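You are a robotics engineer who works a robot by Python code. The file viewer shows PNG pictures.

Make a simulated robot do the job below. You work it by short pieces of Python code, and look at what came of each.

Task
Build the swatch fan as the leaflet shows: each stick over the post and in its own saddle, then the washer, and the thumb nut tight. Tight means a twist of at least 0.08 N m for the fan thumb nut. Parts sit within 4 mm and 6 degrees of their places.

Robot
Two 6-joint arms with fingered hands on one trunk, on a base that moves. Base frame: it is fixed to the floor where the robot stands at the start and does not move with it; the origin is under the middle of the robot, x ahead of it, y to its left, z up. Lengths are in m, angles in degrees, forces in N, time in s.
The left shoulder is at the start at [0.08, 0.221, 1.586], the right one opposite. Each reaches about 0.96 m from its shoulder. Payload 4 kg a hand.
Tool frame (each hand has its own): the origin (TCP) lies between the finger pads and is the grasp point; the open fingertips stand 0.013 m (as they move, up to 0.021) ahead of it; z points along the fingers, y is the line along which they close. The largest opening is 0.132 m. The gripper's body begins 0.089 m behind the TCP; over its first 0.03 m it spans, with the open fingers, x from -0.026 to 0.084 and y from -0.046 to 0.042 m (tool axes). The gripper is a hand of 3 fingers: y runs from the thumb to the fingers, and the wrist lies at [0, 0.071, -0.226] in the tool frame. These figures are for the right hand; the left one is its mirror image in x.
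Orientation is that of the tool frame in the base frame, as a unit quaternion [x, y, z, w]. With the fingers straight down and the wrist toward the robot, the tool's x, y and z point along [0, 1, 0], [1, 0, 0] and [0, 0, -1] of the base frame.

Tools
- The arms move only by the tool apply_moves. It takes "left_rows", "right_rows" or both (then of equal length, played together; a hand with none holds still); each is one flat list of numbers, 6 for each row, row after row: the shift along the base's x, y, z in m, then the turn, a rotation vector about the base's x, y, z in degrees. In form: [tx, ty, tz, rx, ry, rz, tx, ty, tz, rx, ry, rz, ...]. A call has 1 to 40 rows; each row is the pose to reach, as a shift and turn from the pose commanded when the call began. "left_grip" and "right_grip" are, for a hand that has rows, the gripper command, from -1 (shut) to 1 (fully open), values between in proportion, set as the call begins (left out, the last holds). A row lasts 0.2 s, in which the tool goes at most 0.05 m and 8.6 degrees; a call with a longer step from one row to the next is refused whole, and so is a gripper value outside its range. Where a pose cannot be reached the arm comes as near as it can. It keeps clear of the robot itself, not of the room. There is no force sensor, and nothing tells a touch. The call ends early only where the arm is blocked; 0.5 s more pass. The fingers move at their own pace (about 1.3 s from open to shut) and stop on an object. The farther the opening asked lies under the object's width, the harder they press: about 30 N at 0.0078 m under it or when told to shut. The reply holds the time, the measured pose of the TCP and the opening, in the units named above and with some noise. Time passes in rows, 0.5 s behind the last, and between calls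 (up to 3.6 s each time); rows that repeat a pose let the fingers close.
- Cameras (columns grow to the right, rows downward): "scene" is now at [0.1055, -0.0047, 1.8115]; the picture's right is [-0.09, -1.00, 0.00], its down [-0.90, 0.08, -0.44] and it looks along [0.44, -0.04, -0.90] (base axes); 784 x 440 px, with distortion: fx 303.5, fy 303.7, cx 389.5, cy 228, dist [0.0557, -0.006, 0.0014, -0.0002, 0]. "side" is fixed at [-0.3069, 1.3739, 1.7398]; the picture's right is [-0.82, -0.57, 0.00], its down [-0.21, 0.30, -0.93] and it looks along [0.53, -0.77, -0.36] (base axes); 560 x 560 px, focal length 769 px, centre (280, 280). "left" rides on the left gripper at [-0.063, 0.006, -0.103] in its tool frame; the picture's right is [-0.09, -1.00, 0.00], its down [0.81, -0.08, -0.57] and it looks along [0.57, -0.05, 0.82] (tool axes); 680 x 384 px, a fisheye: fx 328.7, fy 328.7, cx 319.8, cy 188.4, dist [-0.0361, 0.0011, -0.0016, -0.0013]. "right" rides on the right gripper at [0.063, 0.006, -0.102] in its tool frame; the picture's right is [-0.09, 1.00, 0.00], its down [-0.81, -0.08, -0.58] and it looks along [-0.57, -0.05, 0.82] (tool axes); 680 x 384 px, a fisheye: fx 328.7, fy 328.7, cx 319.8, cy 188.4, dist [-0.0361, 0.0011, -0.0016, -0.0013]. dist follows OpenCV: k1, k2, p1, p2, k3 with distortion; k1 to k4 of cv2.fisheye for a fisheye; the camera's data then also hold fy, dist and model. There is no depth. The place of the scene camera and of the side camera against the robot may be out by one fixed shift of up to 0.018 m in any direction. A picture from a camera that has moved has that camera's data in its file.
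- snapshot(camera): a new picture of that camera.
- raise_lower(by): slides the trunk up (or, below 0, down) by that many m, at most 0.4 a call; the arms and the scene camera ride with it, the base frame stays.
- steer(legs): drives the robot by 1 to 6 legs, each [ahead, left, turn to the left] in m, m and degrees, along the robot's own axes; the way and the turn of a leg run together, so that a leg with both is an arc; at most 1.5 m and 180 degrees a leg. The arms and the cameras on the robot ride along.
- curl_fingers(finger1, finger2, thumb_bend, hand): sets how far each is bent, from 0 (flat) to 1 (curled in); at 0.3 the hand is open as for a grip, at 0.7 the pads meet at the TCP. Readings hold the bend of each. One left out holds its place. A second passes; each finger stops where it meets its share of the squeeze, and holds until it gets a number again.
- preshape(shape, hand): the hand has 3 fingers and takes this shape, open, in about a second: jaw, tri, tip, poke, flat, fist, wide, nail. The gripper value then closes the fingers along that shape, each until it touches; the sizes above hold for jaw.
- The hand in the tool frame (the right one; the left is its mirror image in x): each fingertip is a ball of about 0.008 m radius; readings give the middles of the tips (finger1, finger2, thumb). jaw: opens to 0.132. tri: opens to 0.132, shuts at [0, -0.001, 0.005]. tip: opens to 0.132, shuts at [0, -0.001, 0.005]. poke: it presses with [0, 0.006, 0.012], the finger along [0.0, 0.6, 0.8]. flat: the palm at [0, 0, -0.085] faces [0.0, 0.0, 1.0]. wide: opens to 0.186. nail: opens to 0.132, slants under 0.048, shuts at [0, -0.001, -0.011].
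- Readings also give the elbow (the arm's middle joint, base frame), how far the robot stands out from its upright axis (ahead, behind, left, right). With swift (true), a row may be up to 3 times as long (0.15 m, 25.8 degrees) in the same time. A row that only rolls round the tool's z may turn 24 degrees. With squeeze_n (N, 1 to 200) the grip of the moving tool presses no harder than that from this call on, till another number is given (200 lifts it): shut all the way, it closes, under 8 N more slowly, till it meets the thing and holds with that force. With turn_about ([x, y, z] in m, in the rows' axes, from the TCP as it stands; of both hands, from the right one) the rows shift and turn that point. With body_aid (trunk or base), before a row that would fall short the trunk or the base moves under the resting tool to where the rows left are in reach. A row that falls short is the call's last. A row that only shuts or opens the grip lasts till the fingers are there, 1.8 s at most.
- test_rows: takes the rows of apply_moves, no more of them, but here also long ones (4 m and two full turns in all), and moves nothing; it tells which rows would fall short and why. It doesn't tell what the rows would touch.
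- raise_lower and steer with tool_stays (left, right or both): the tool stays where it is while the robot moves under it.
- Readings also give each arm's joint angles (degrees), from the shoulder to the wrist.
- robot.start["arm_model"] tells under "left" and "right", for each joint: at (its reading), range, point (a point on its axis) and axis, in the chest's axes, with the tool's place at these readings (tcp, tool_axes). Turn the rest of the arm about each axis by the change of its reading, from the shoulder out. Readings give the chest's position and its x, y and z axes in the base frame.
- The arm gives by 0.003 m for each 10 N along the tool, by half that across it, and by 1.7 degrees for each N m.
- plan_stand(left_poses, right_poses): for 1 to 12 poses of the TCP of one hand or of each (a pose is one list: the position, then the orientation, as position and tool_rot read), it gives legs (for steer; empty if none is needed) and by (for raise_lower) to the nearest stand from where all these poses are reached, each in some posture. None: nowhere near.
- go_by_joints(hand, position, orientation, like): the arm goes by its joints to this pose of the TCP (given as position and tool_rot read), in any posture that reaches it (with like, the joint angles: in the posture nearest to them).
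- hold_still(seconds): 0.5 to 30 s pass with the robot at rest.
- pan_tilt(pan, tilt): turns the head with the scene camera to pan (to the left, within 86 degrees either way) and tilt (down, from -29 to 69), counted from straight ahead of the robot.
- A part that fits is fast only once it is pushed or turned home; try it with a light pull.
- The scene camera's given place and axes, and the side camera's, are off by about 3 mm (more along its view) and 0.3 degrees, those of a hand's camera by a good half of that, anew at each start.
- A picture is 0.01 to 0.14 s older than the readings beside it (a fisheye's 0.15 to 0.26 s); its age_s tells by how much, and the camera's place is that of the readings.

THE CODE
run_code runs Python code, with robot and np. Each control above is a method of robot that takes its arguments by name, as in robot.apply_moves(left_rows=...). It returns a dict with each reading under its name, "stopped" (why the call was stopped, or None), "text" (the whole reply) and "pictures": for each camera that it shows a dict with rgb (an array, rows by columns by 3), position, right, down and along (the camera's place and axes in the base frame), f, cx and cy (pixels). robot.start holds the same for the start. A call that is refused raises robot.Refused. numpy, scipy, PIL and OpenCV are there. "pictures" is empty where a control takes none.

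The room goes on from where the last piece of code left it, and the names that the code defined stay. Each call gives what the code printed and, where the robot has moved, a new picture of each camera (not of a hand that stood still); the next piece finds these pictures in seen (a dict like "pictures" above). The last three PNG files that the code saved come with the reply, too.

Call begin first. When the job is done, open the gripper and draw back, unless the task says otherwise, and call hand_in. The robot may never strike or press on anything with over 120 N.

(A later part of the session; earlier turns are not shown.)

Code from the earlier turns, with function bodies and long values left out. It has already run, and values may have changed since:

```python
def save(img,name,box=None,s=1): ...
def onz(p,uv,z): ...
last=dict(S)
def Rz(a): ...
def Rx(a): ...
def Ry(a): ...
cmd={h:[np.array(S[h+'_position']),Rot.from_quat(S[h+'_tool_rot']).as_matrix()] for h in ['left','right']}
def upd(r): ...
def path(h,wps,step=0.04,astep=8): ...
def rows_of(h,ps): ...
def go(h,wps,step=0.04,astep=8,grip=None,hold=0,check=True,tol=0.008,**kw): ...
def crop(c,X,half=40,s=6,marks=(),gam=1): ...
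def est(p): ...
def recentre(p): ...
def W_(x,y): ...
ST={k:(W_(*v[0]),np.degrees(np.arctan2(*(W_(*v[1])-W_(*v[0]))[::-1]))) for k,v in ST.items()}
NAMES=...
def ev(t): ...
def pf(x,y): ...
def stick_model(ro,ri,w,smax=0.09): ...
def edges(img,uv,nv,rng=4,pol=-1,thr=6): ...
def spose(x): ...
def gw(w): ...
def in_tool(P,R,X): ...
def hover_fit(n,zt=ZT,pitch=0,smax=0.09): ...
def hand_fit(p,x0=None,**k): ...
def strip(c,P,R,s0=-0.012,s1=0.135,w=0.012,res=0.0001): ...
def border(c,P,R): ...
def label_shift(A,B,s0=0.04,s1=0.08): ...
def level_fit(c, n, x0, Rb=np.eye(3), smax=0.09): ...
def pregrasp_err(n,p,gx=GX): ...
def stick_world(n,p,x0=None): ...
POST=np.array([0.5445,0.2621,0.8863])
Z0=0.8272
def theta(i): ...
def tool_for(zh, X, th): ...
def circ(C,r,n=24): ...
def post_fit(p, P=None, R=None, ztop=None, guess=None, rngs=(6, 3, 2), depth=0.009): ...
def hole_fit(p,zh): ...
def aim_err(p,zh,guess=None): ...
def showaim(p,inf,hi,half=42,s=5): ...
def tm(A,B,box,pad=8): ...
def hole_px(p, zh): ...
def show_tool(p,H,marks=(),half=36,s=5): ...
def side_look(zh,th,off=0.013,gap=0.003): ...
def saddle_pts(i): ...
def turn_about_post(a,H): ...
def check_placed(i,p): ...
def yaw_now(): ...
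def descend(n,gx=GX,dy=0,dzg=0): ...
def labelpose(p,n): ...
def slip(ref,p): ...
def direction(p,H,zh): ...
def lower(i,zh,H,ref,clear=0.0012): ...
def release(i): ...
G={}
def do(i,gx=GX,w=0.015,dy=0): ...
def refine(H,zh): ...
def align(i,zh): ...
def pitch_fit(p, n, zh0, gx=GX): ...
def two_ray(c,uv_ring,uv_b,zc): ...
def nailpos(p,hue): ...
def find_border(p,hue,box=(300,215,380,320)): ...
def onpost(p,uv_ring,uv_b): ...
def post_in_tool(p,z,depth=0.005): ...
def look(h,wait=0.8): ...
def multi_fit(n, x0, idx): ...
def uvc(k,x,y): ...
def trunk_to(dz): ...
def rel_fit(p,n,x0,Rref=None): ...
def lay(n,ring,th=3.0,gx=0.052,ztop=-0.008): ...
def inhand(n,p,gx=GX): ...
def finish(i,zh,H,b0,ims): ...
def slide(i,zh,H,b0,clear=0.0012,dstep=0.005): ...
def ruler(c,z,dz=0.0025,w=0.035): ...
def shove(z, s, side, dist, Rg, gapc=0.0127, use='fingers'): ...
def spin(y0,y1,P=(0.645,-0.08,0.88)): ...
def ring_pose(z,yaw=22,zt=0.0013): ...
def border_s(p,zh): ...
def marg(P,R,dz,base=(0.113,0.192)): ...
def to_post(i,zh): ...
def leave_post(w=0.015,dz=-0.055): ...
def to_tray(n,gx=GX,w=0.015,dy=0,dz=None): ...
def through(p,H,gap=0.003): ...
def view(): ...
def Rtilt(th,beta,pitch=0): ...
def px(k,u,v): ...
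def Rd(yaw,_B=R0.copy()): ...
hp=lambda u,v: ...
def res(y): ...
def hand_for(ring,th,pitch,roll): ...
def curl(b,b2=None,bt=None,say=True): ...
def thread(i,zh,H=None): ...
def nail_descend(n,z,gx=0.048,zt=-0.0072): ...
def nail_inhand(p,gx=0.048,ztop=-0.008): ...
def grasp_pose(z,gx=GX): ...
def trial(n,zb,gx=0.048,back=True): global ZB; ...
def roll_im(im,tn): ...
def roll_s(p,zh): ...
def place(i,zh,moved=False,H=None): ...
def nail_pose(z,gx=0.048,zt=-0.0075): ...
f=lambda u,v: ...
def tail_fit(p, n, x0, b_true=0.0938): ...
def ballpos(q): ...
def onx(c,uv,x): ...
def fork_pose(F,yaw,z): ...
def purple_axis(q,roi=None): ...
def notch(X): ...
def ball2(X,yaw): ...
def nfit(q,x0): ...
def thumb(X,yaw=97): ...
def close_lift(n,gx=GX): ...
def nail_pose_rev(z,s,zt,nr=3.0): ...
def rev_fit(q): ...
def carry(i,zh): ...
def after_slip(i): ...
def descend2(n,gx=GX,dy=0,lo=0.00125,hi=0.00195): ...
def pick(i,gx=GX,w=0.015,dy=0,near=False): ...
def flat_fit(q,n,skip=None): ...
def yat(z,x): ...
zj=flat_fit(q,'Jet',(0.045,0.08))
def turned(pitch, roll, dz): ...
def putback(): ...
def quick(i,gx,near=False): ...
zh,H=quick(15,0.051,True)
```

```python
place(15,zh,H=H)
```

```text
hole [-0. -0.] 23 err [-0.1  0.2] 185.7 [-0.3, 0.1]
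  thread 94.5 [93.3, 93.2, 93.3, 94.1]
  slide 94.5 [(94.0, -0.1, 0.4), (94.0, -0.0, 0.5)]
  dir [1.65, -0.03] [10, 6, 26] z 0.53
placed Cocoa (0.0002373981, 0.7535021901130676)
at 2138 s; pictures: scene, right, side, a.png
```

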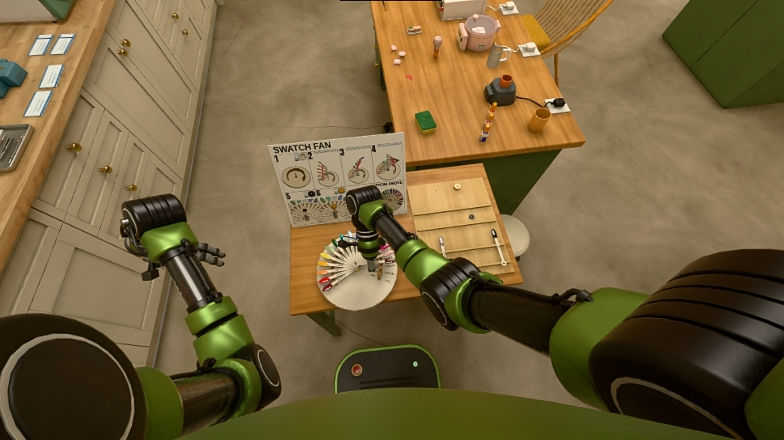

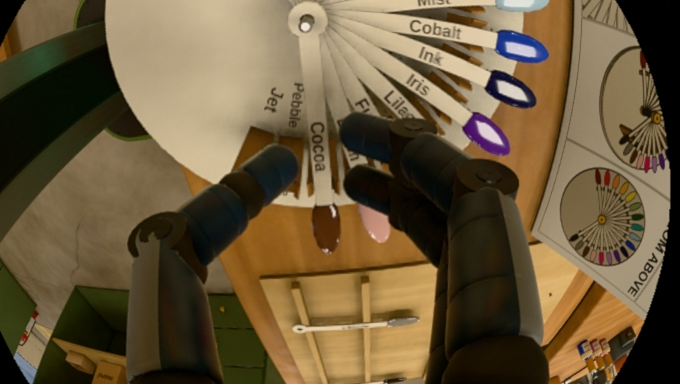

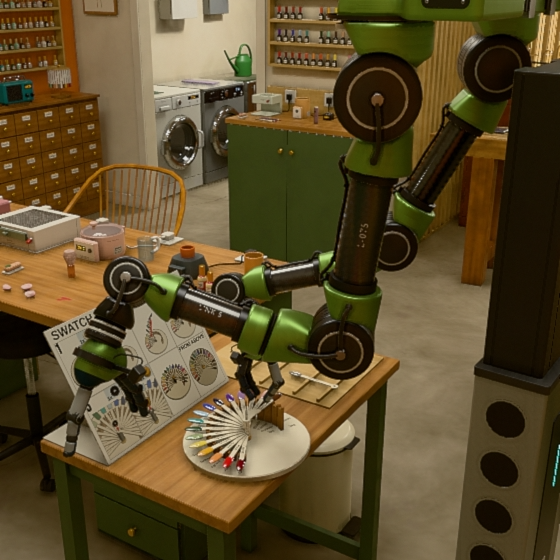

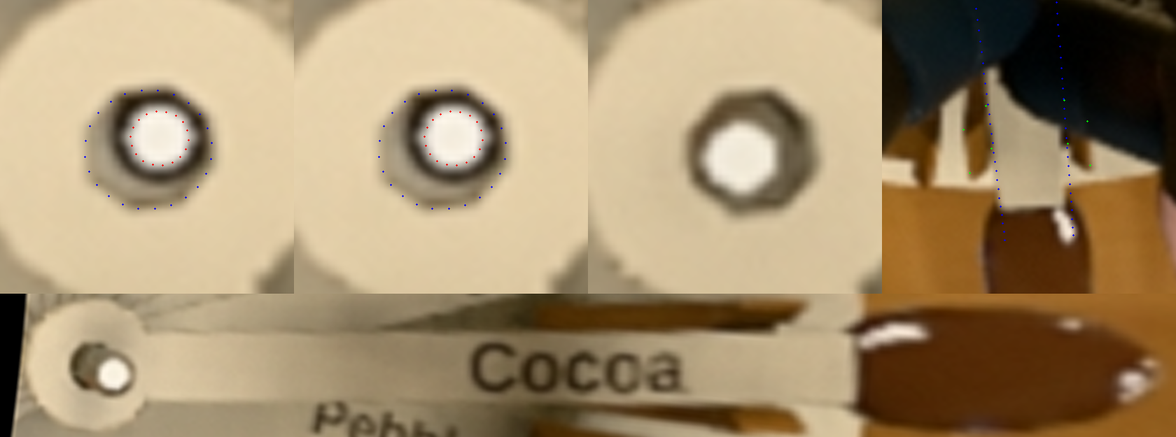

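```python
zh,H=quick(16,0.0445)
```

```text
Pebble world [507.1408 -37.8384 821.3098] [0.73 0.  ] [34, 24, 106] 0.25 0.83
Pebble world [506.3131 -37.424  820.4552] [0.69 0.  ] [26, 24, 106] 0.29 0.85
  corr [ 0.06  0.61 -1.85]
Pebble world [506.5015 -37.7908 820.3717] [0.68 0.  ] [33, 23, 103] 0.32 0.85
  corr [-0.2   0.1   0.17]
in hand [44.66 -0.51  1.86] 0.19 [32, 23, 104] 0.84 w 0.0149 border 93.4
   roll -0.7 b 93.4
in hand [44.57 -0.07  1.89] 0.2 [31, 21, 86] 0.8 w 0.0047 border 93.4
   roll -2.9 [[12.0, 10.7, 4.4], [-12.2, 11.3, 4.6], [0.1, -10.6, 4.1]]
in hand [44.43  0.12  2.22] 0.19 [25, 12, 66] 0.8 w 0.0047 border 93.6
   roll -1.0
post [543.09 262.4 ] 31 / 31 hole [44.54  0.1 ] 24 3.01 z err 0.0
  hole [-0. -0.] 19 err [-0.4  0. ] 172.8 [-0.7, 0.0]
93.6 -1.0 [0.5342 0.219  0.8944] [44.5385  0.1     2.2163] held 11.099999999999909
at 2158 s; pictures: scene, right, side, a.png
```

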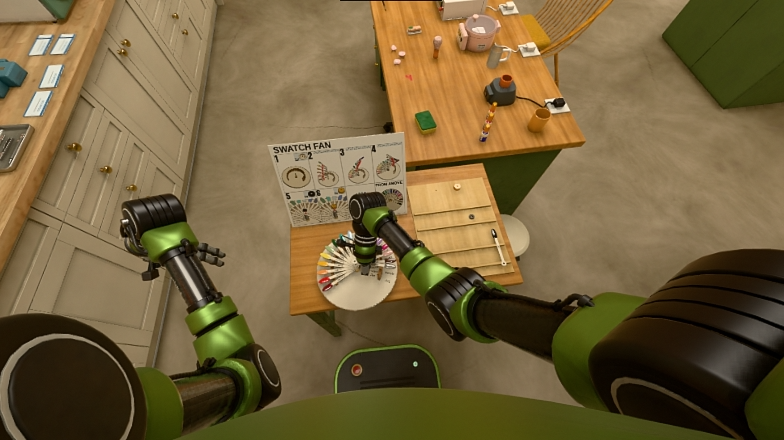

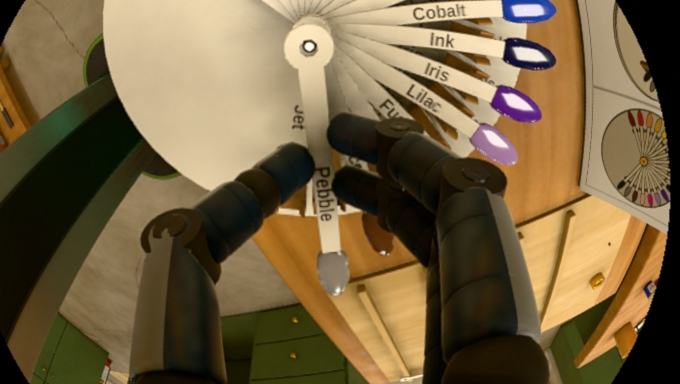

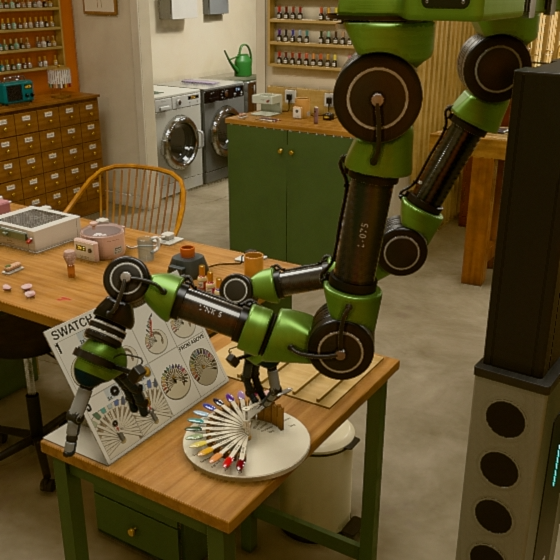

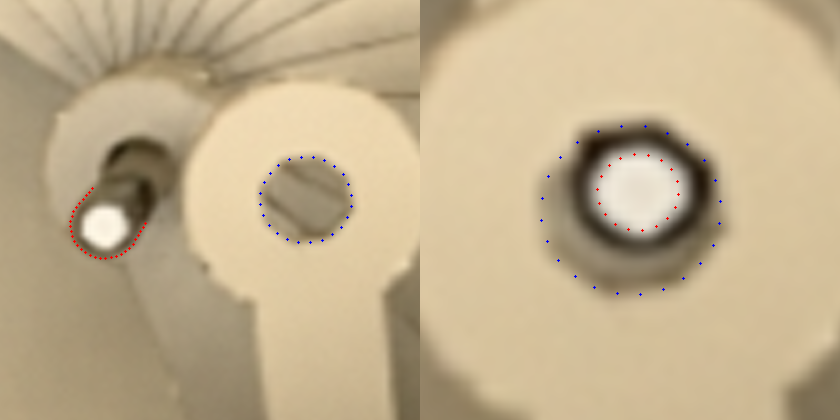

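```python
place(16,zh,H=H)
```

```text
hole [-0.  0.] 18 err [-0.4 -0. ] 182.9 [-0.7, -0.1]
Traceback (most recent call last):
  File "code281", line 1, in <module>
    place(16,zh,H=H)
    ~~~~~^^^^^^^^^^^
  File "code173", line 20, in place
    H,b0,ims=thread(i,zh,H); G.update(H=H,b0=b0,ims=ims); save(np.hstack(ims),'a.png',None,0.7)
             ~~~~~~^^^^^^^^
AssertionError: ('lost?', [93.6, 93.6, 92.7, 82.8])
at 2164 s; pictures: scene, right, side
```

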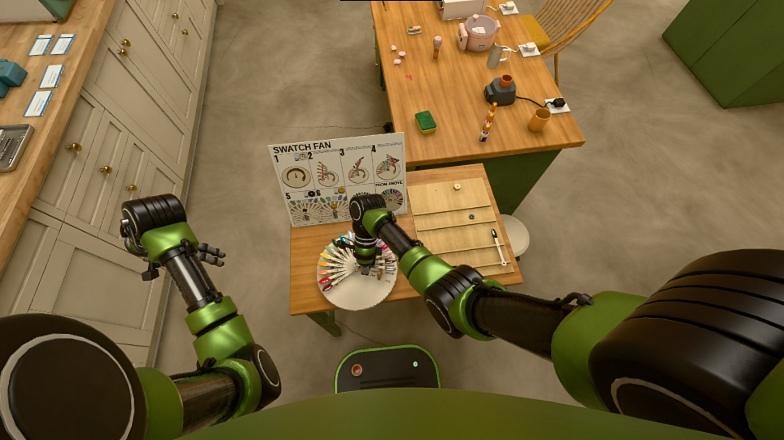

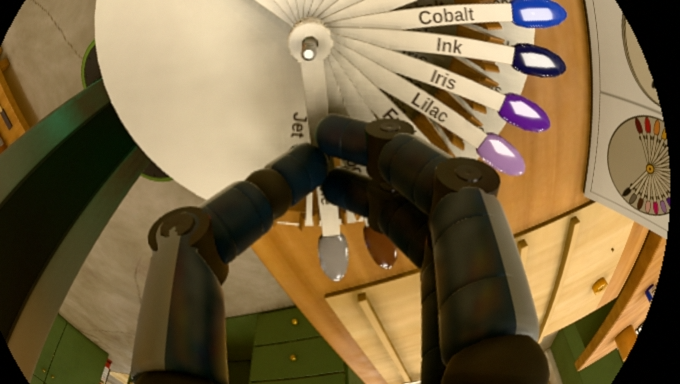

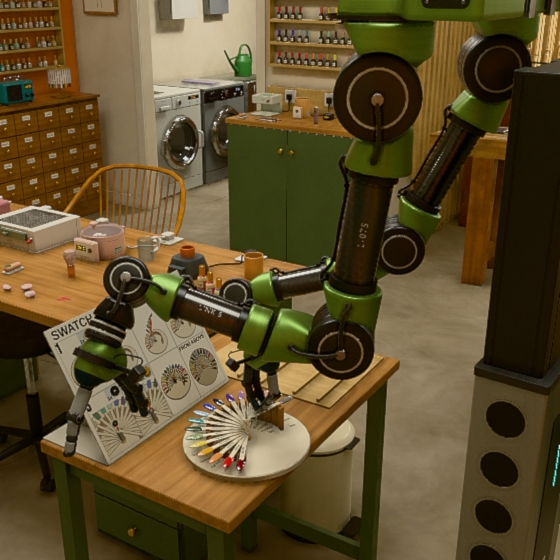

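```python
after_slip(16)
```

```text
(0.00055361644, 0.7967495322227478)
at 2168 s; pictures: scene, right, side, a.png, b.png
```

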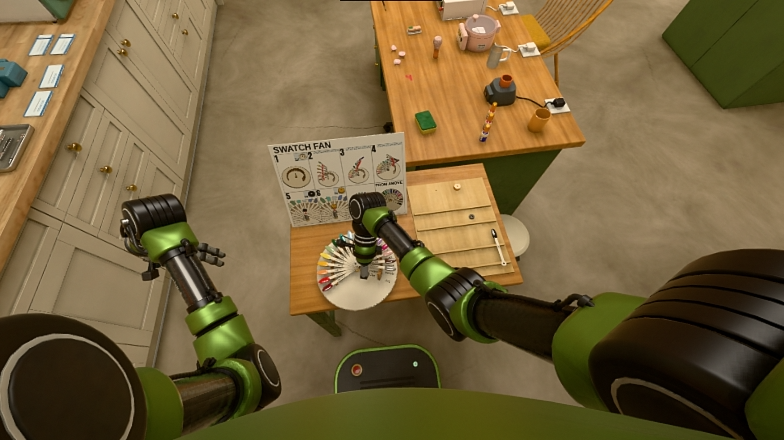

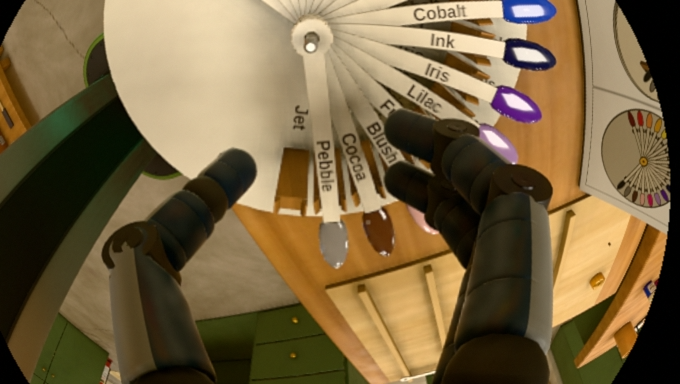

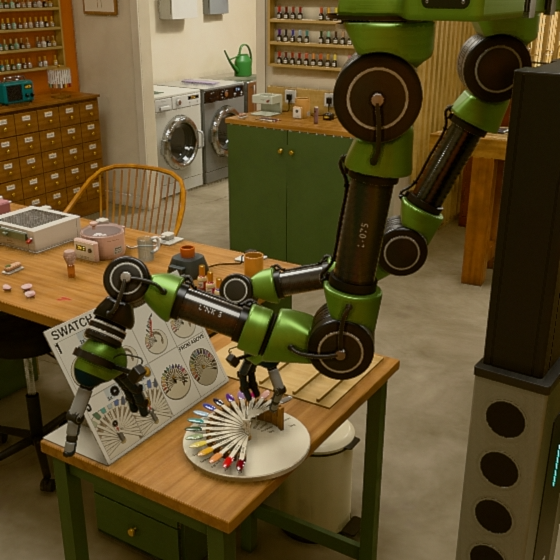

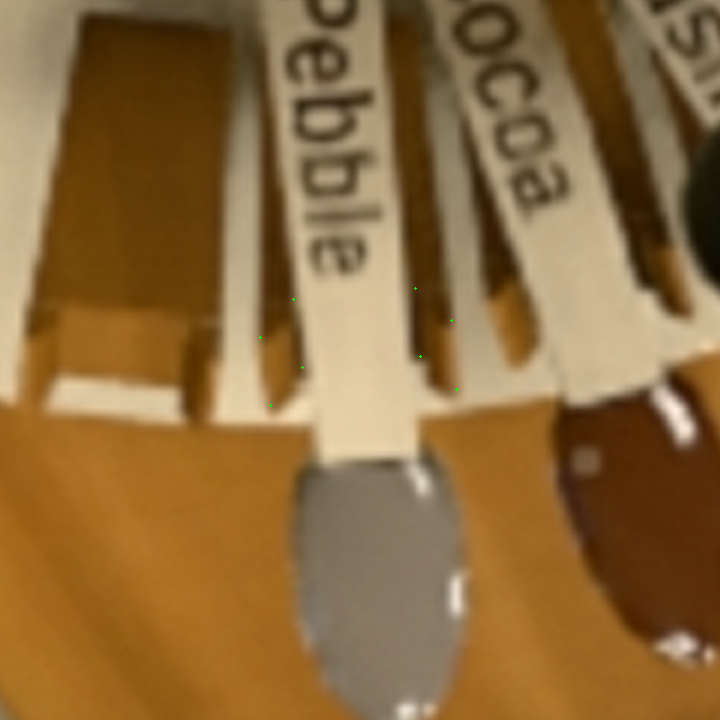

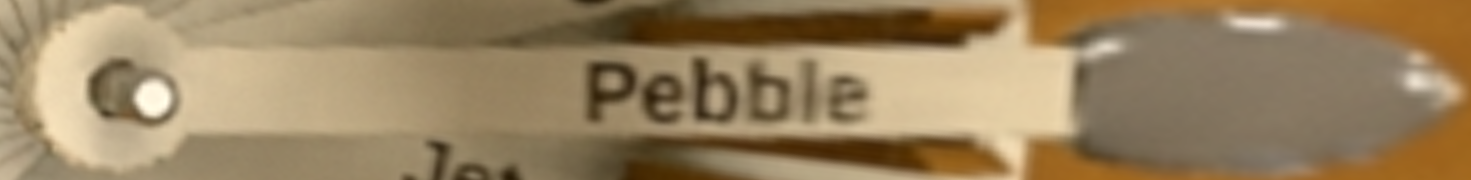

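```python
ST['Jet']=(zj[:2],zj[3])
to_tray('Jet',0.0405,0.015,0,dz=-0.003); p,zh=descend2('Jet',0.0405,0,0.0013,0.0022)
go('right',[tuple(cmd['right'])],grip=-1,hold=1,squeeze_n=5); P,R=cmd['right']
go('right',[(P+[0,0,0.0015],R),(P+[-0.0135,0.012,0.0015],R),(P+[-0.0135,0.012,0.0003],R)],step=0.004)
go('right',[tuple(cmd['right'])],grip=gw(0.016),hold=3); go('right',[(cmd['right'][0]+[0.009,0,0.018],R)],step=0.005)
q=look('right'); ST['Jet']=(zj[:2]+[-0.0135,0.012],zj[3]); z=stick_world('Jet',q); ST['Jet']=(z[:2],z[3]); save(q['rgb'],'a.png',None,1.5)
```

```text
Jet world [ 521.1734 -230.6578  821.3374] [2.43 0.  ] [33, 24, 106] 0.22 0.89
Jet world [ 521.1331 -230.2172  820.4837] [2.44 0.  ] [29, 23, 106] 0.28 0.85
  corr [-0.09 -0.67 -0.54]
Jet world [ 520.9726 -229.9394  821.6758] [2.46 0.  ] [34, 23, 104] 0.29 0.86
  corr [ 0.18  0.23 -0.08]
in hand [40.31 -0.34  1.96] 0.12 [34, 23, 104] 0.86 w 0.0144 border 93.7
Jet world [ 505.7008 -218.723   820.4864] [3.67 0.  ] [34, 24, 106] 0.22 0.85
at 2185 s; pictures: scene, right, side, a.png
```

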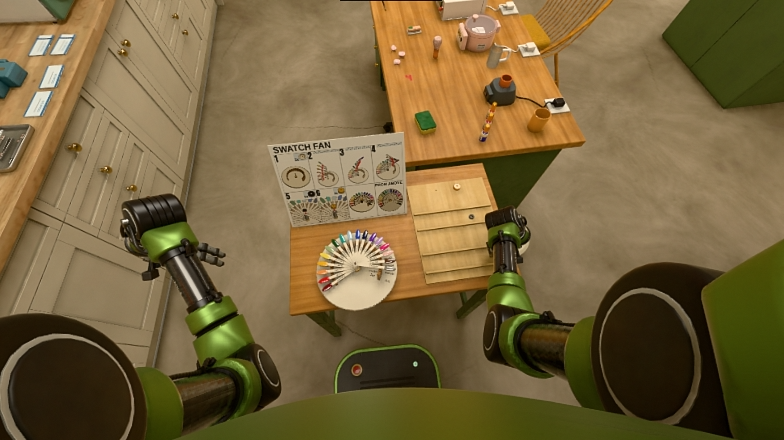

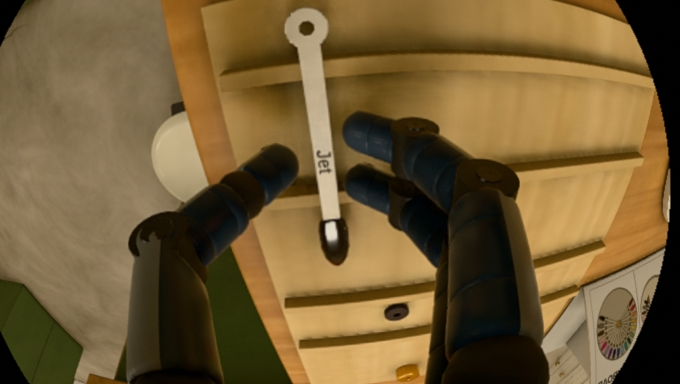

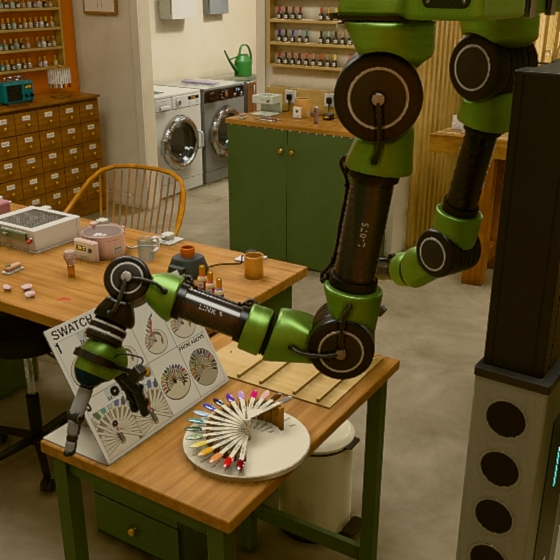

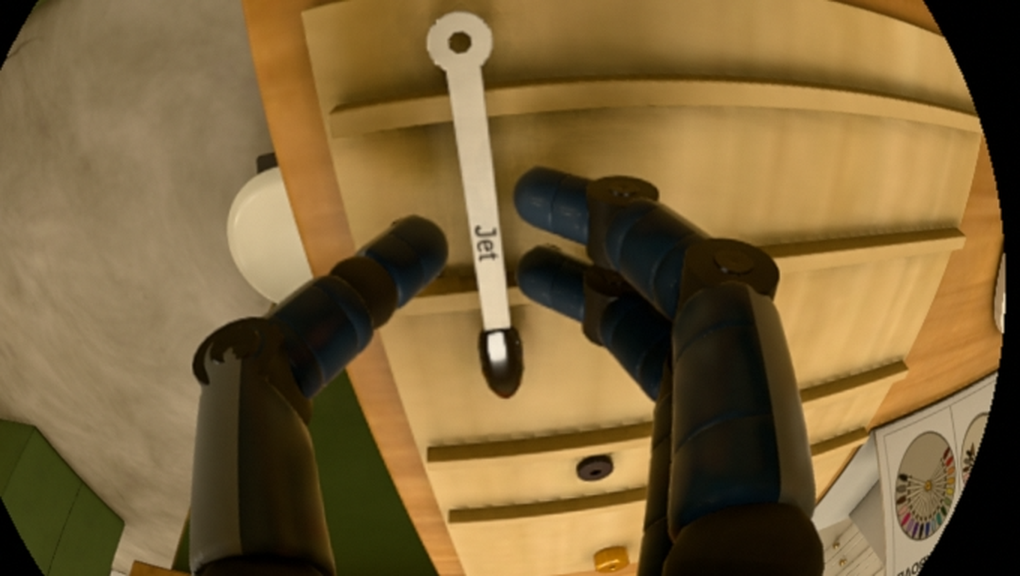

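```python
zh,H=quick(17,0.0505,True)
```

```text
Jet world [ 505.733  -218.7009  820.444 ] [3.65 0.  ] [35, 24, 106] 0.21 0.86
Jet world [ 507.0058 -218.8136  821.4461] [3.63 0.  ] [34, 22, 104] 0.29 0.83
  corr [-0.66 -0.18 -1.48]
Jet world [ 506.4877 -218.785   821.2285] [3.63 0.  ] [32, 24, 102] 0.3 0.83
  corr [ 0.37 -0.4   0.2 ]
in hand [50.16 -0.75  1.67] -0.16 [32, 24, 104] 0.83 w 0.0153 border 94.0
   roll 0.4 b 94.0
in hand [50.01 -0.14  1.05] 0.1 [34, 22, 87] 0.71 w 0.0049 border 93.5
   roll -3.5 [[12.0, 11.2, 6.3], [-11.9, 11.0, 5.1], [-0.6, -10.9, 4.4]]
in hand [49.89  0.55  1.52] -1.38 [23, 7, 68] 0.76 w 0.0043 border 94.3
   roll -2.3
post [544.14 261.61] 31 / 31 hole [49.89  0.23] 22 3.0 z err -0.13
  hole [-0.3  0.1] 16 err [ 0.2 -0.6] 187.9 [0.0, -0.6]
  hole [-0.3  0.1] 17 err [ 0.2 -0.6] 189.8 [0.0, -0.6]
  hole [-0.3 -0.3] 14 err [0.1 0.4] 171.7 [0.0, 0.3]
94.6 -0.9 [0.5221 0.217  0.8933] [49.6763 -0.0656  1.5217] held 15.5
at 2205 s; pictures: scene, right, side, a.png
```

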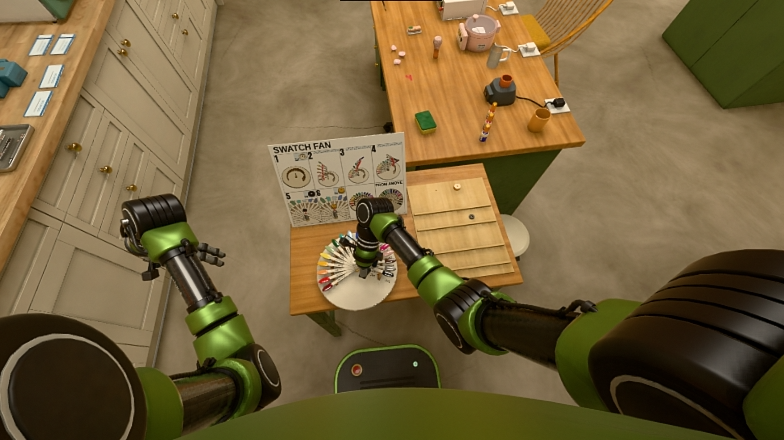

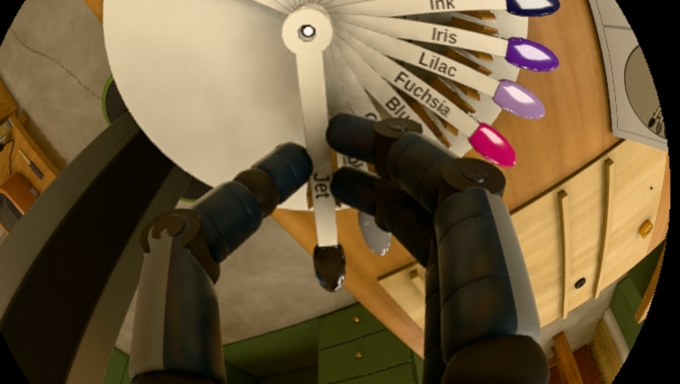

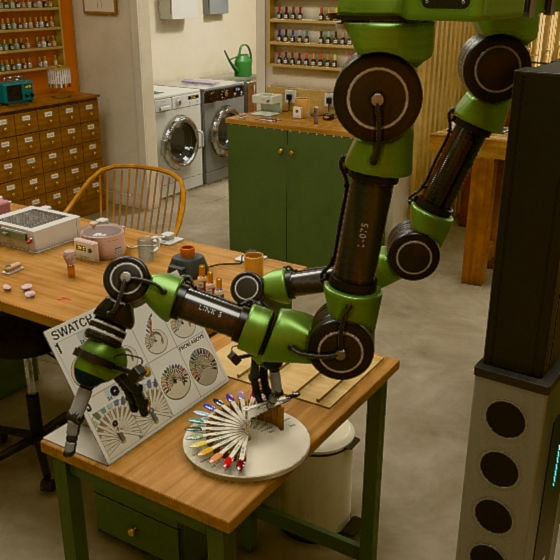

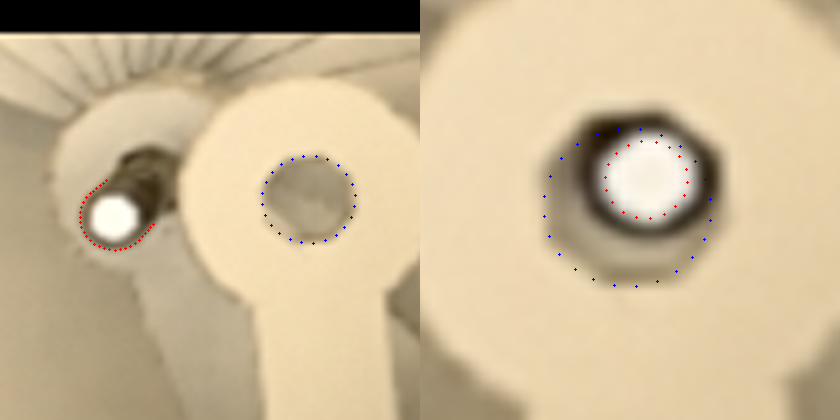

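```python
H=H+[0.00025,0,0]
place(17,zh,H=H)
```

```text
hole [-0.3 -0.1] 13 err [-0.1  0.4] 170.9 [-0.3, 0.3]
  thread 94.6 [93.5, 93.2, 91.3]
  hole [-0.6  0. ] 17 err [0.4 0.8] 155.3 [0.3, 0.6]
  hole [-0.5  0.3] 15 err [ 0.8 -0.2] 158.2 [0.6, -0.3]
  hole [0.2 0.1] 15 err [-0.  0.] 159.1 [-0.2, -0.1]
  thread 91.3 [91.3, 91.3, 91.3, 86.1]
  hole [0.5 1.3] 10 err [-0.3 -1.2] 126.6 [-0.5, -1.3]
  hole [0.7 1. ] 8 err [-0.5 -1.2] 133.4 [-0.7, -1.3]
  hole [ 1.  -1.1] 15 err [-1.5 -0.4] 150.1 [1.4, 1.3]
  hole [0.9 1. ] 20 err [-1.8 -0.4] 147.2 [1.3, -1.4]
  hole [ 1.  -0.6] 12 err [-1.1 -0.3] 153.1 [-1.1, -0.3]
  hole [0.9 0.7] 18 err [-1.5 -0.4] 144.0 [1.4, 1.4]
  hole [ 0.4 -0.1] 18 err [-1.1 -0.3] 156.3 [-1.2, -0.3]
  hole [0.5 0.8] 16 err [-1.1 -0.2] 154.1 [-1.3, -0.2]
  hole [ 0.8 -0.2] 19 err [-0.9 -0.3] 164.0 [-1.1, -0.3]
Traceback (most recent call last):
  File "code285", line 2, in <module>
    place(17,zh,H=H)
    ~~~~~^^^^^^^^^^^
  File "code173", line 20, in place
    H,b0,ims=thread(i,zh,H); G.update(H=H,b0=b0,ims=ims); save(np.hstack(ims),'a.png',None,0.7)
             ~~~~~~^^^^^^^^
  File "code66", line 8, in refine
    assert k<8 and inf['s']>8,'no alignment'
           ^^^^^^^^^^^^^^^^^^
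AssertionError: no alignment
at 2230 s; pictures: scene, right, side
```

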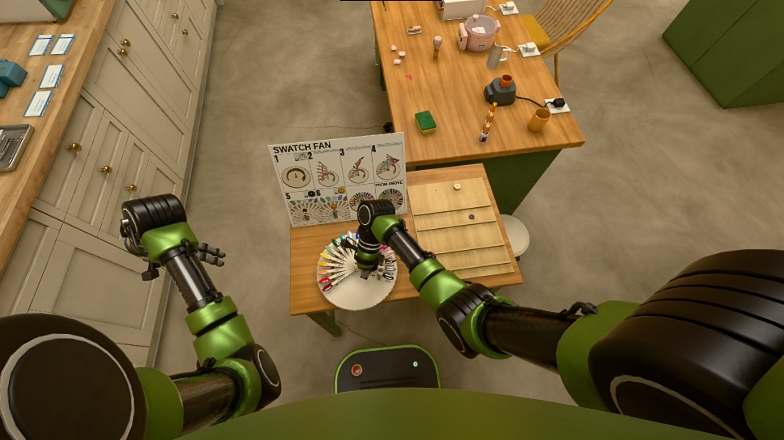

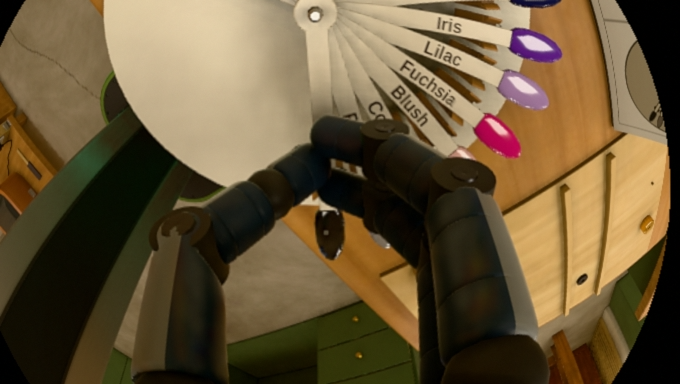

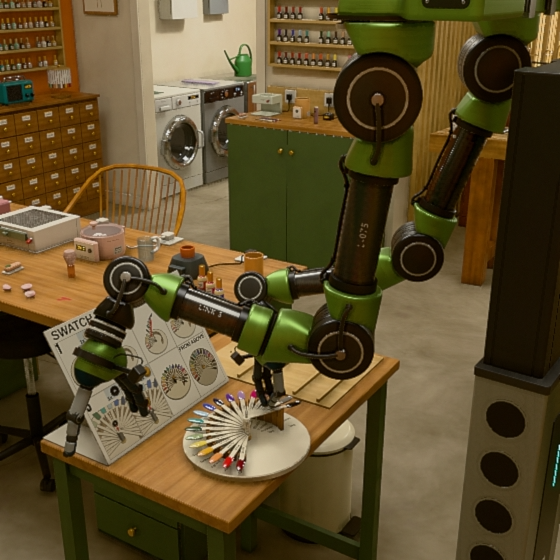

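```python
go('right',[(np.r_[POST[:2],0.897]+0.042*ev(theta(17)),Rd(theta(17)+90))],step=0.006,grip=gw(0.05),hold=4)
p=look('right',0.5); im,sh,c=check_placed(17,p); print(sh)
im2=crop(c,np.r_[POST[:2],Z0+0.0024*17+0.005]+0.082*ev(theta(17)),60,6,[(saddle_pts(17),(0,255,0))])[0]; save(im2,'a.png'); save(im,'b.png'); save(p['rgb'],'c.png',None,2)
```

```text
(0.0007385164, 0.8159101605415344)
at 2232 s; pictures: scene, right, side, a.png, b.png, c.png
```

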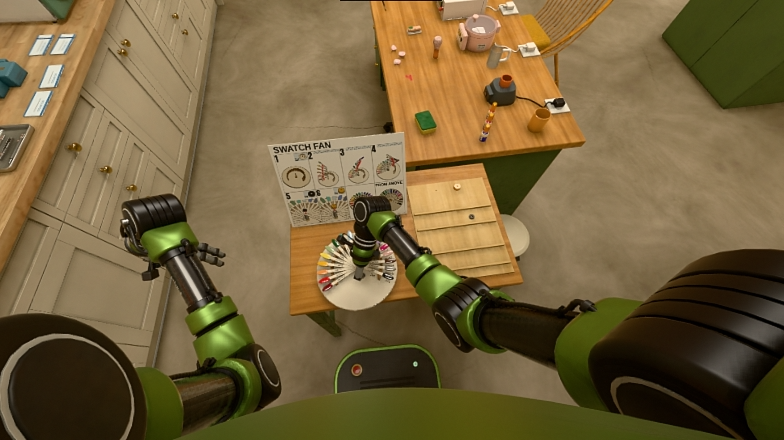

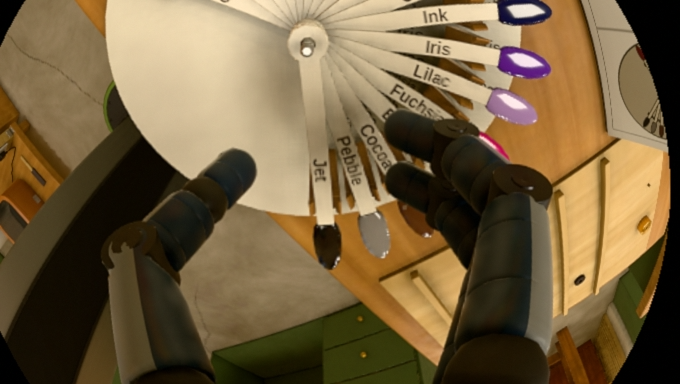

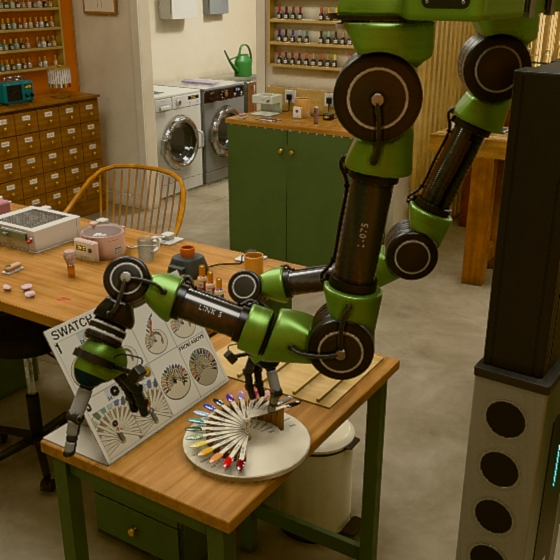

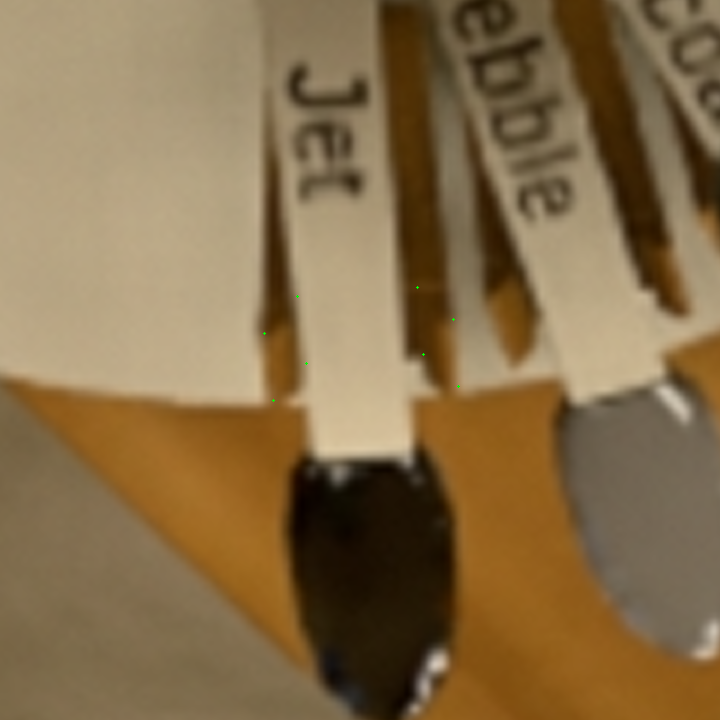

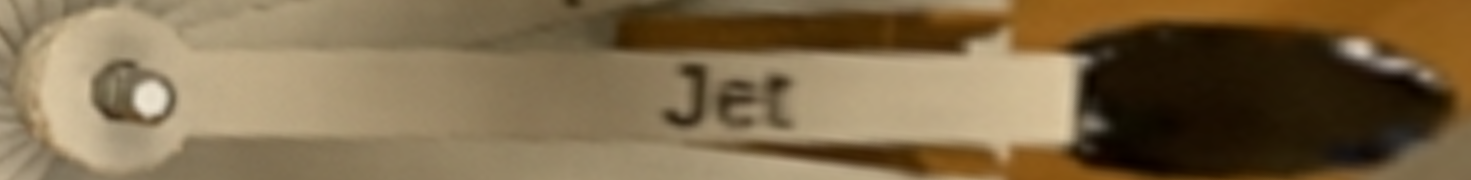

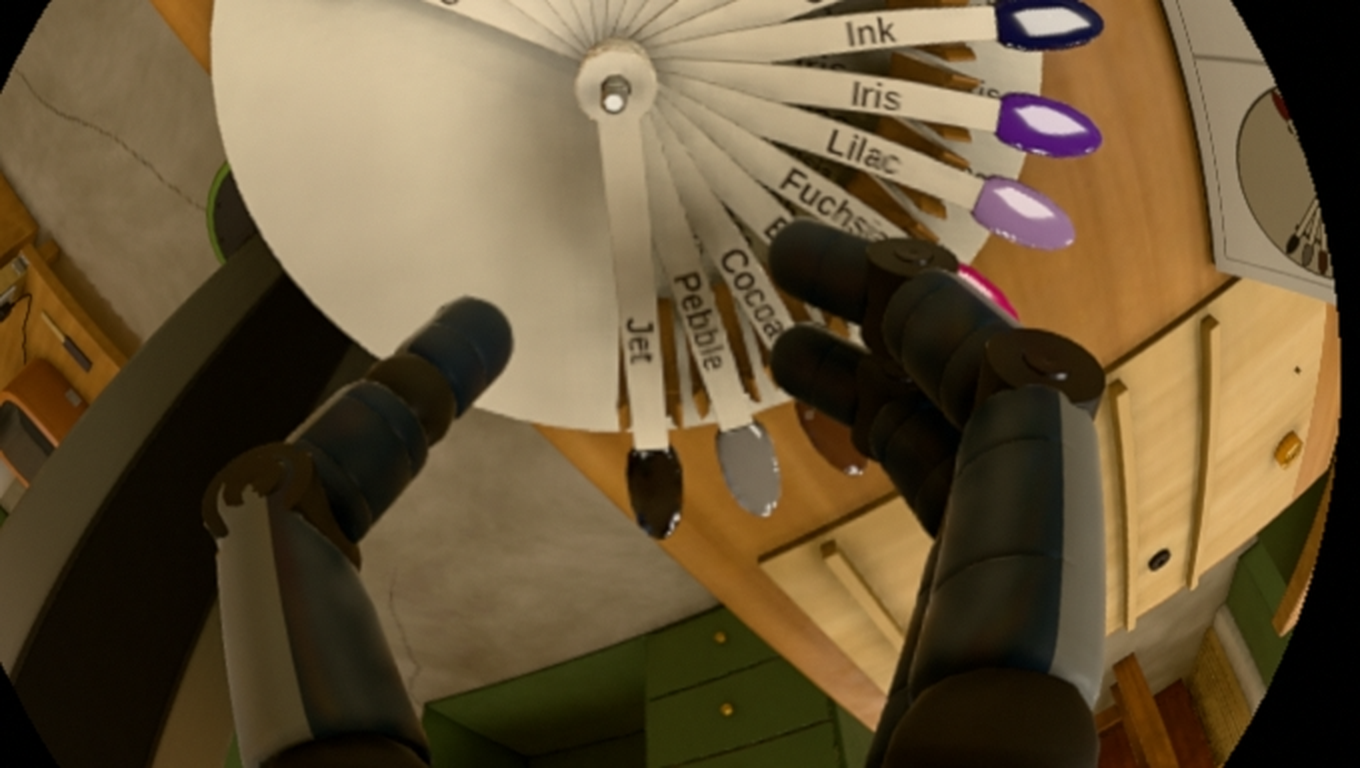

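```python
leave_post(0.04,-0.09)
go('right',[([0.69,-0.13,0.86],Rd(93))],step=0.03); V=[]; q0=view()
go('right',[([0.75,-0.166,0.845],Rd(93))],step=0.03); q1=view()
W=np.array([0.7086,-0.1642,0.8113])
save(np.hstack([crop(c,W,40,10,[(W[None],(255,0,0))],gam=0.6)[0] for c in V]),'a.png'); print([crop(c,W,40,10)[1] for c in V])
```

```text
trunk -0.09 [1.  0.4 1.8]
post [542.1 259.7] 0 [ 0.6906 -0.1286  0.8587]
post [542.1 259.7] 0 [ 0.7501 -0.1648  0.8425]
[(216, 111, 10), (278, 2, 10)]
at 2245 s; pictures: scene, right, left, side, a.png
```

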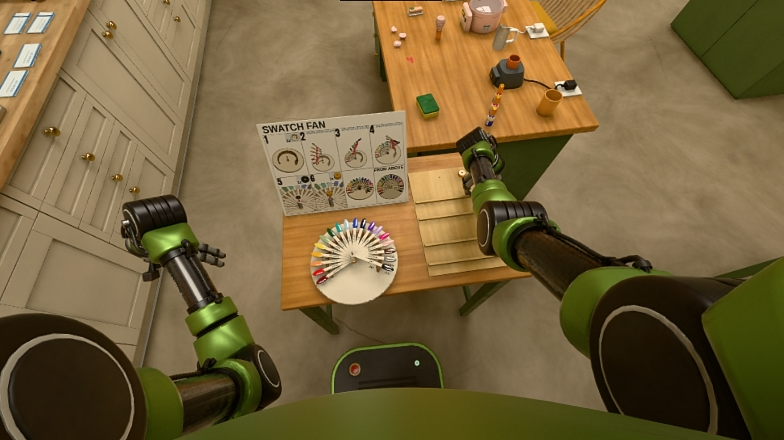

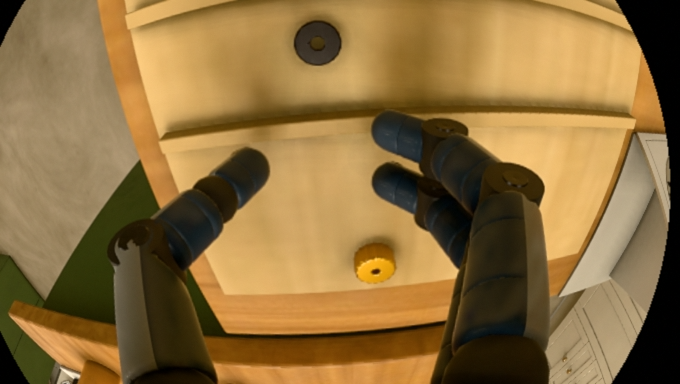

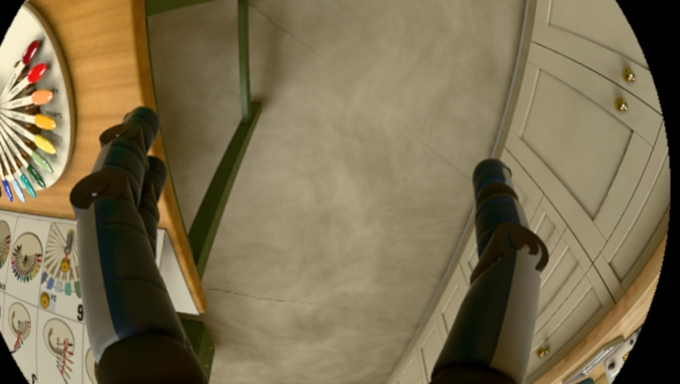

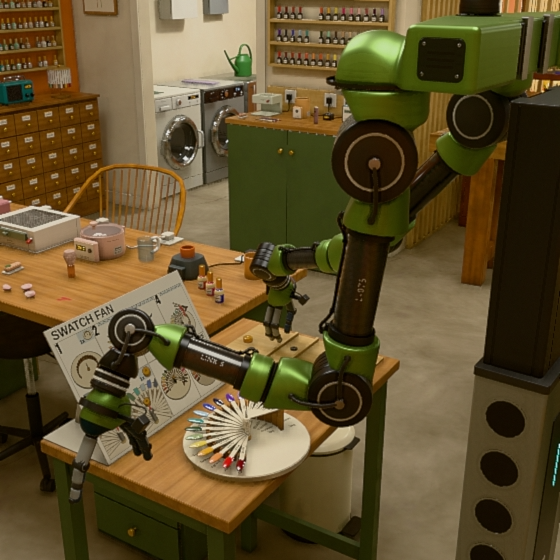

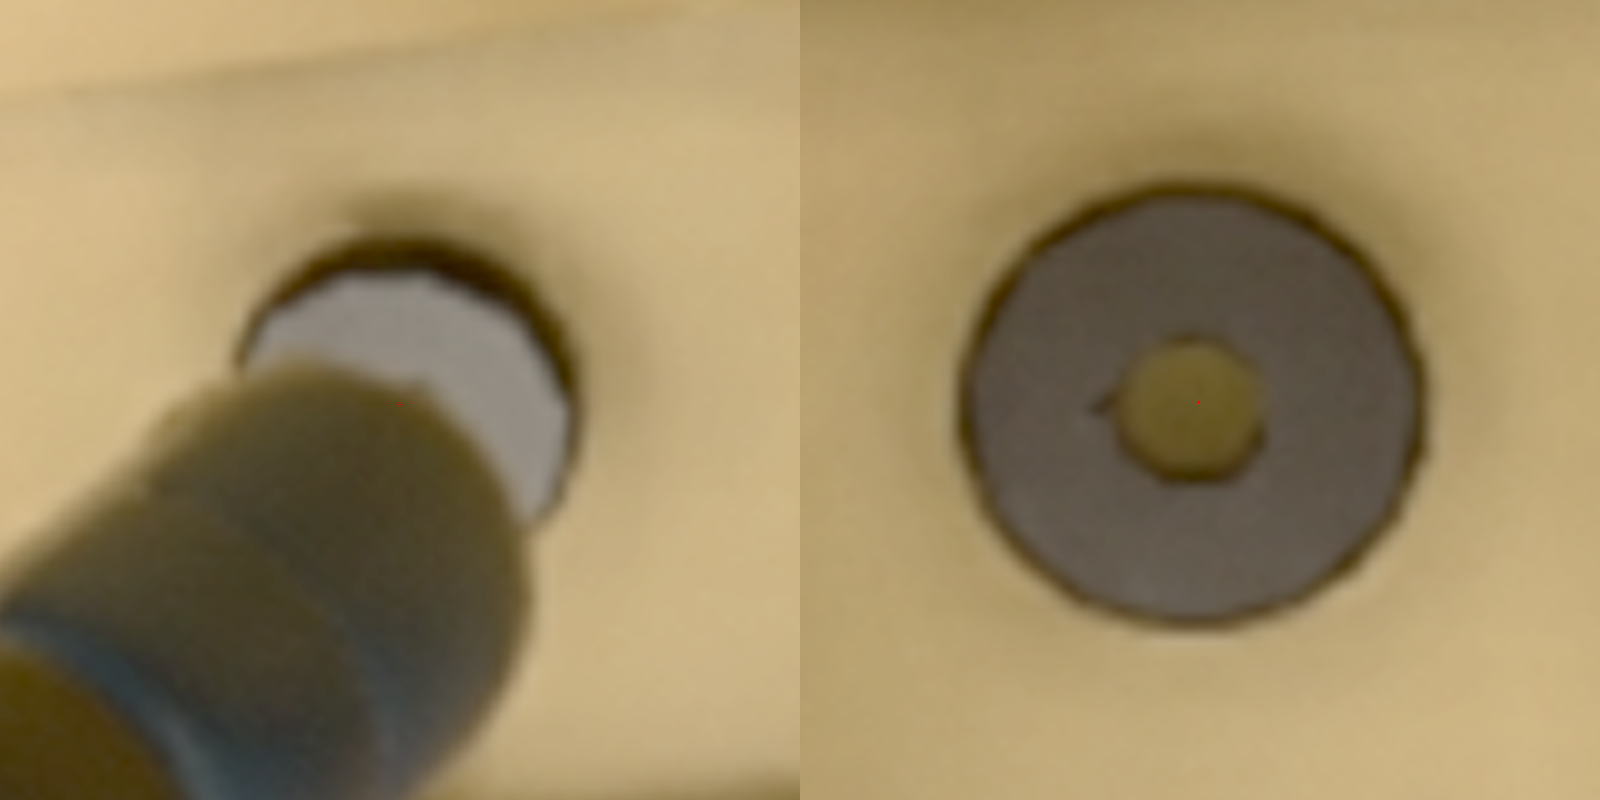

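```python
c=V[1]; W=onz(c,[[278+39.2,2+41.0]],0.8118)[0]; print(W*1000); recentre(q1)
Rg=Rz(3)@Rx(2.5)@Rd(90)
go('right',[([W[0],W[1],0.845],Rg)],step=0.02)
upd(robot.preshape(shape='nail',hand='right')); go('right',[tuple(cmd['right'])],grip=gw(0.028),hold=6)
Pg=np.r_[W[:2],0.8107]-Rg@[0,0.0005,-0.0058]; Pg[0]+=0.0012
go('right',[(Pg+[0,0,0.016],Rg)],step=0.008); q=look('right'); recentre(q)
for dz in (0.007,0.003,0.001,-0.0005,-0.002,-0.003):
    go('right',[(Pg+[0,0,dz],Rg)],step=0.003); q=look('right',0.6); Pe,Re=est(q)
    print(dz,'cmd',round(cmd['right'][0][2],4),'est',round(Pe[2],4),(np.array(last['right_fingertips'])*1000).round(1).tolist())
    if Pe[2]-cmd['right'][0][2]>0.0015: break
save(q['rgb'][60:300,160:500],'a.png',None,4)
```

```text
[ 708.8742 -164.463   811.8   ]
0.007 cmd 0.8119 est 0.8126 [[12.0, 22.0, -10.4], [-12.1, 22.0, -10.3], [0.3, -22.5, -11.7]]
0.003 cmd 0.8079 est 0.8097 [[12.0, 22.0, -10.4], [-12.1, 22.0, -10.3], [0.3, -22.5, -11.7]]
at 2256 s; pictures: scene, right, side, a.png
```

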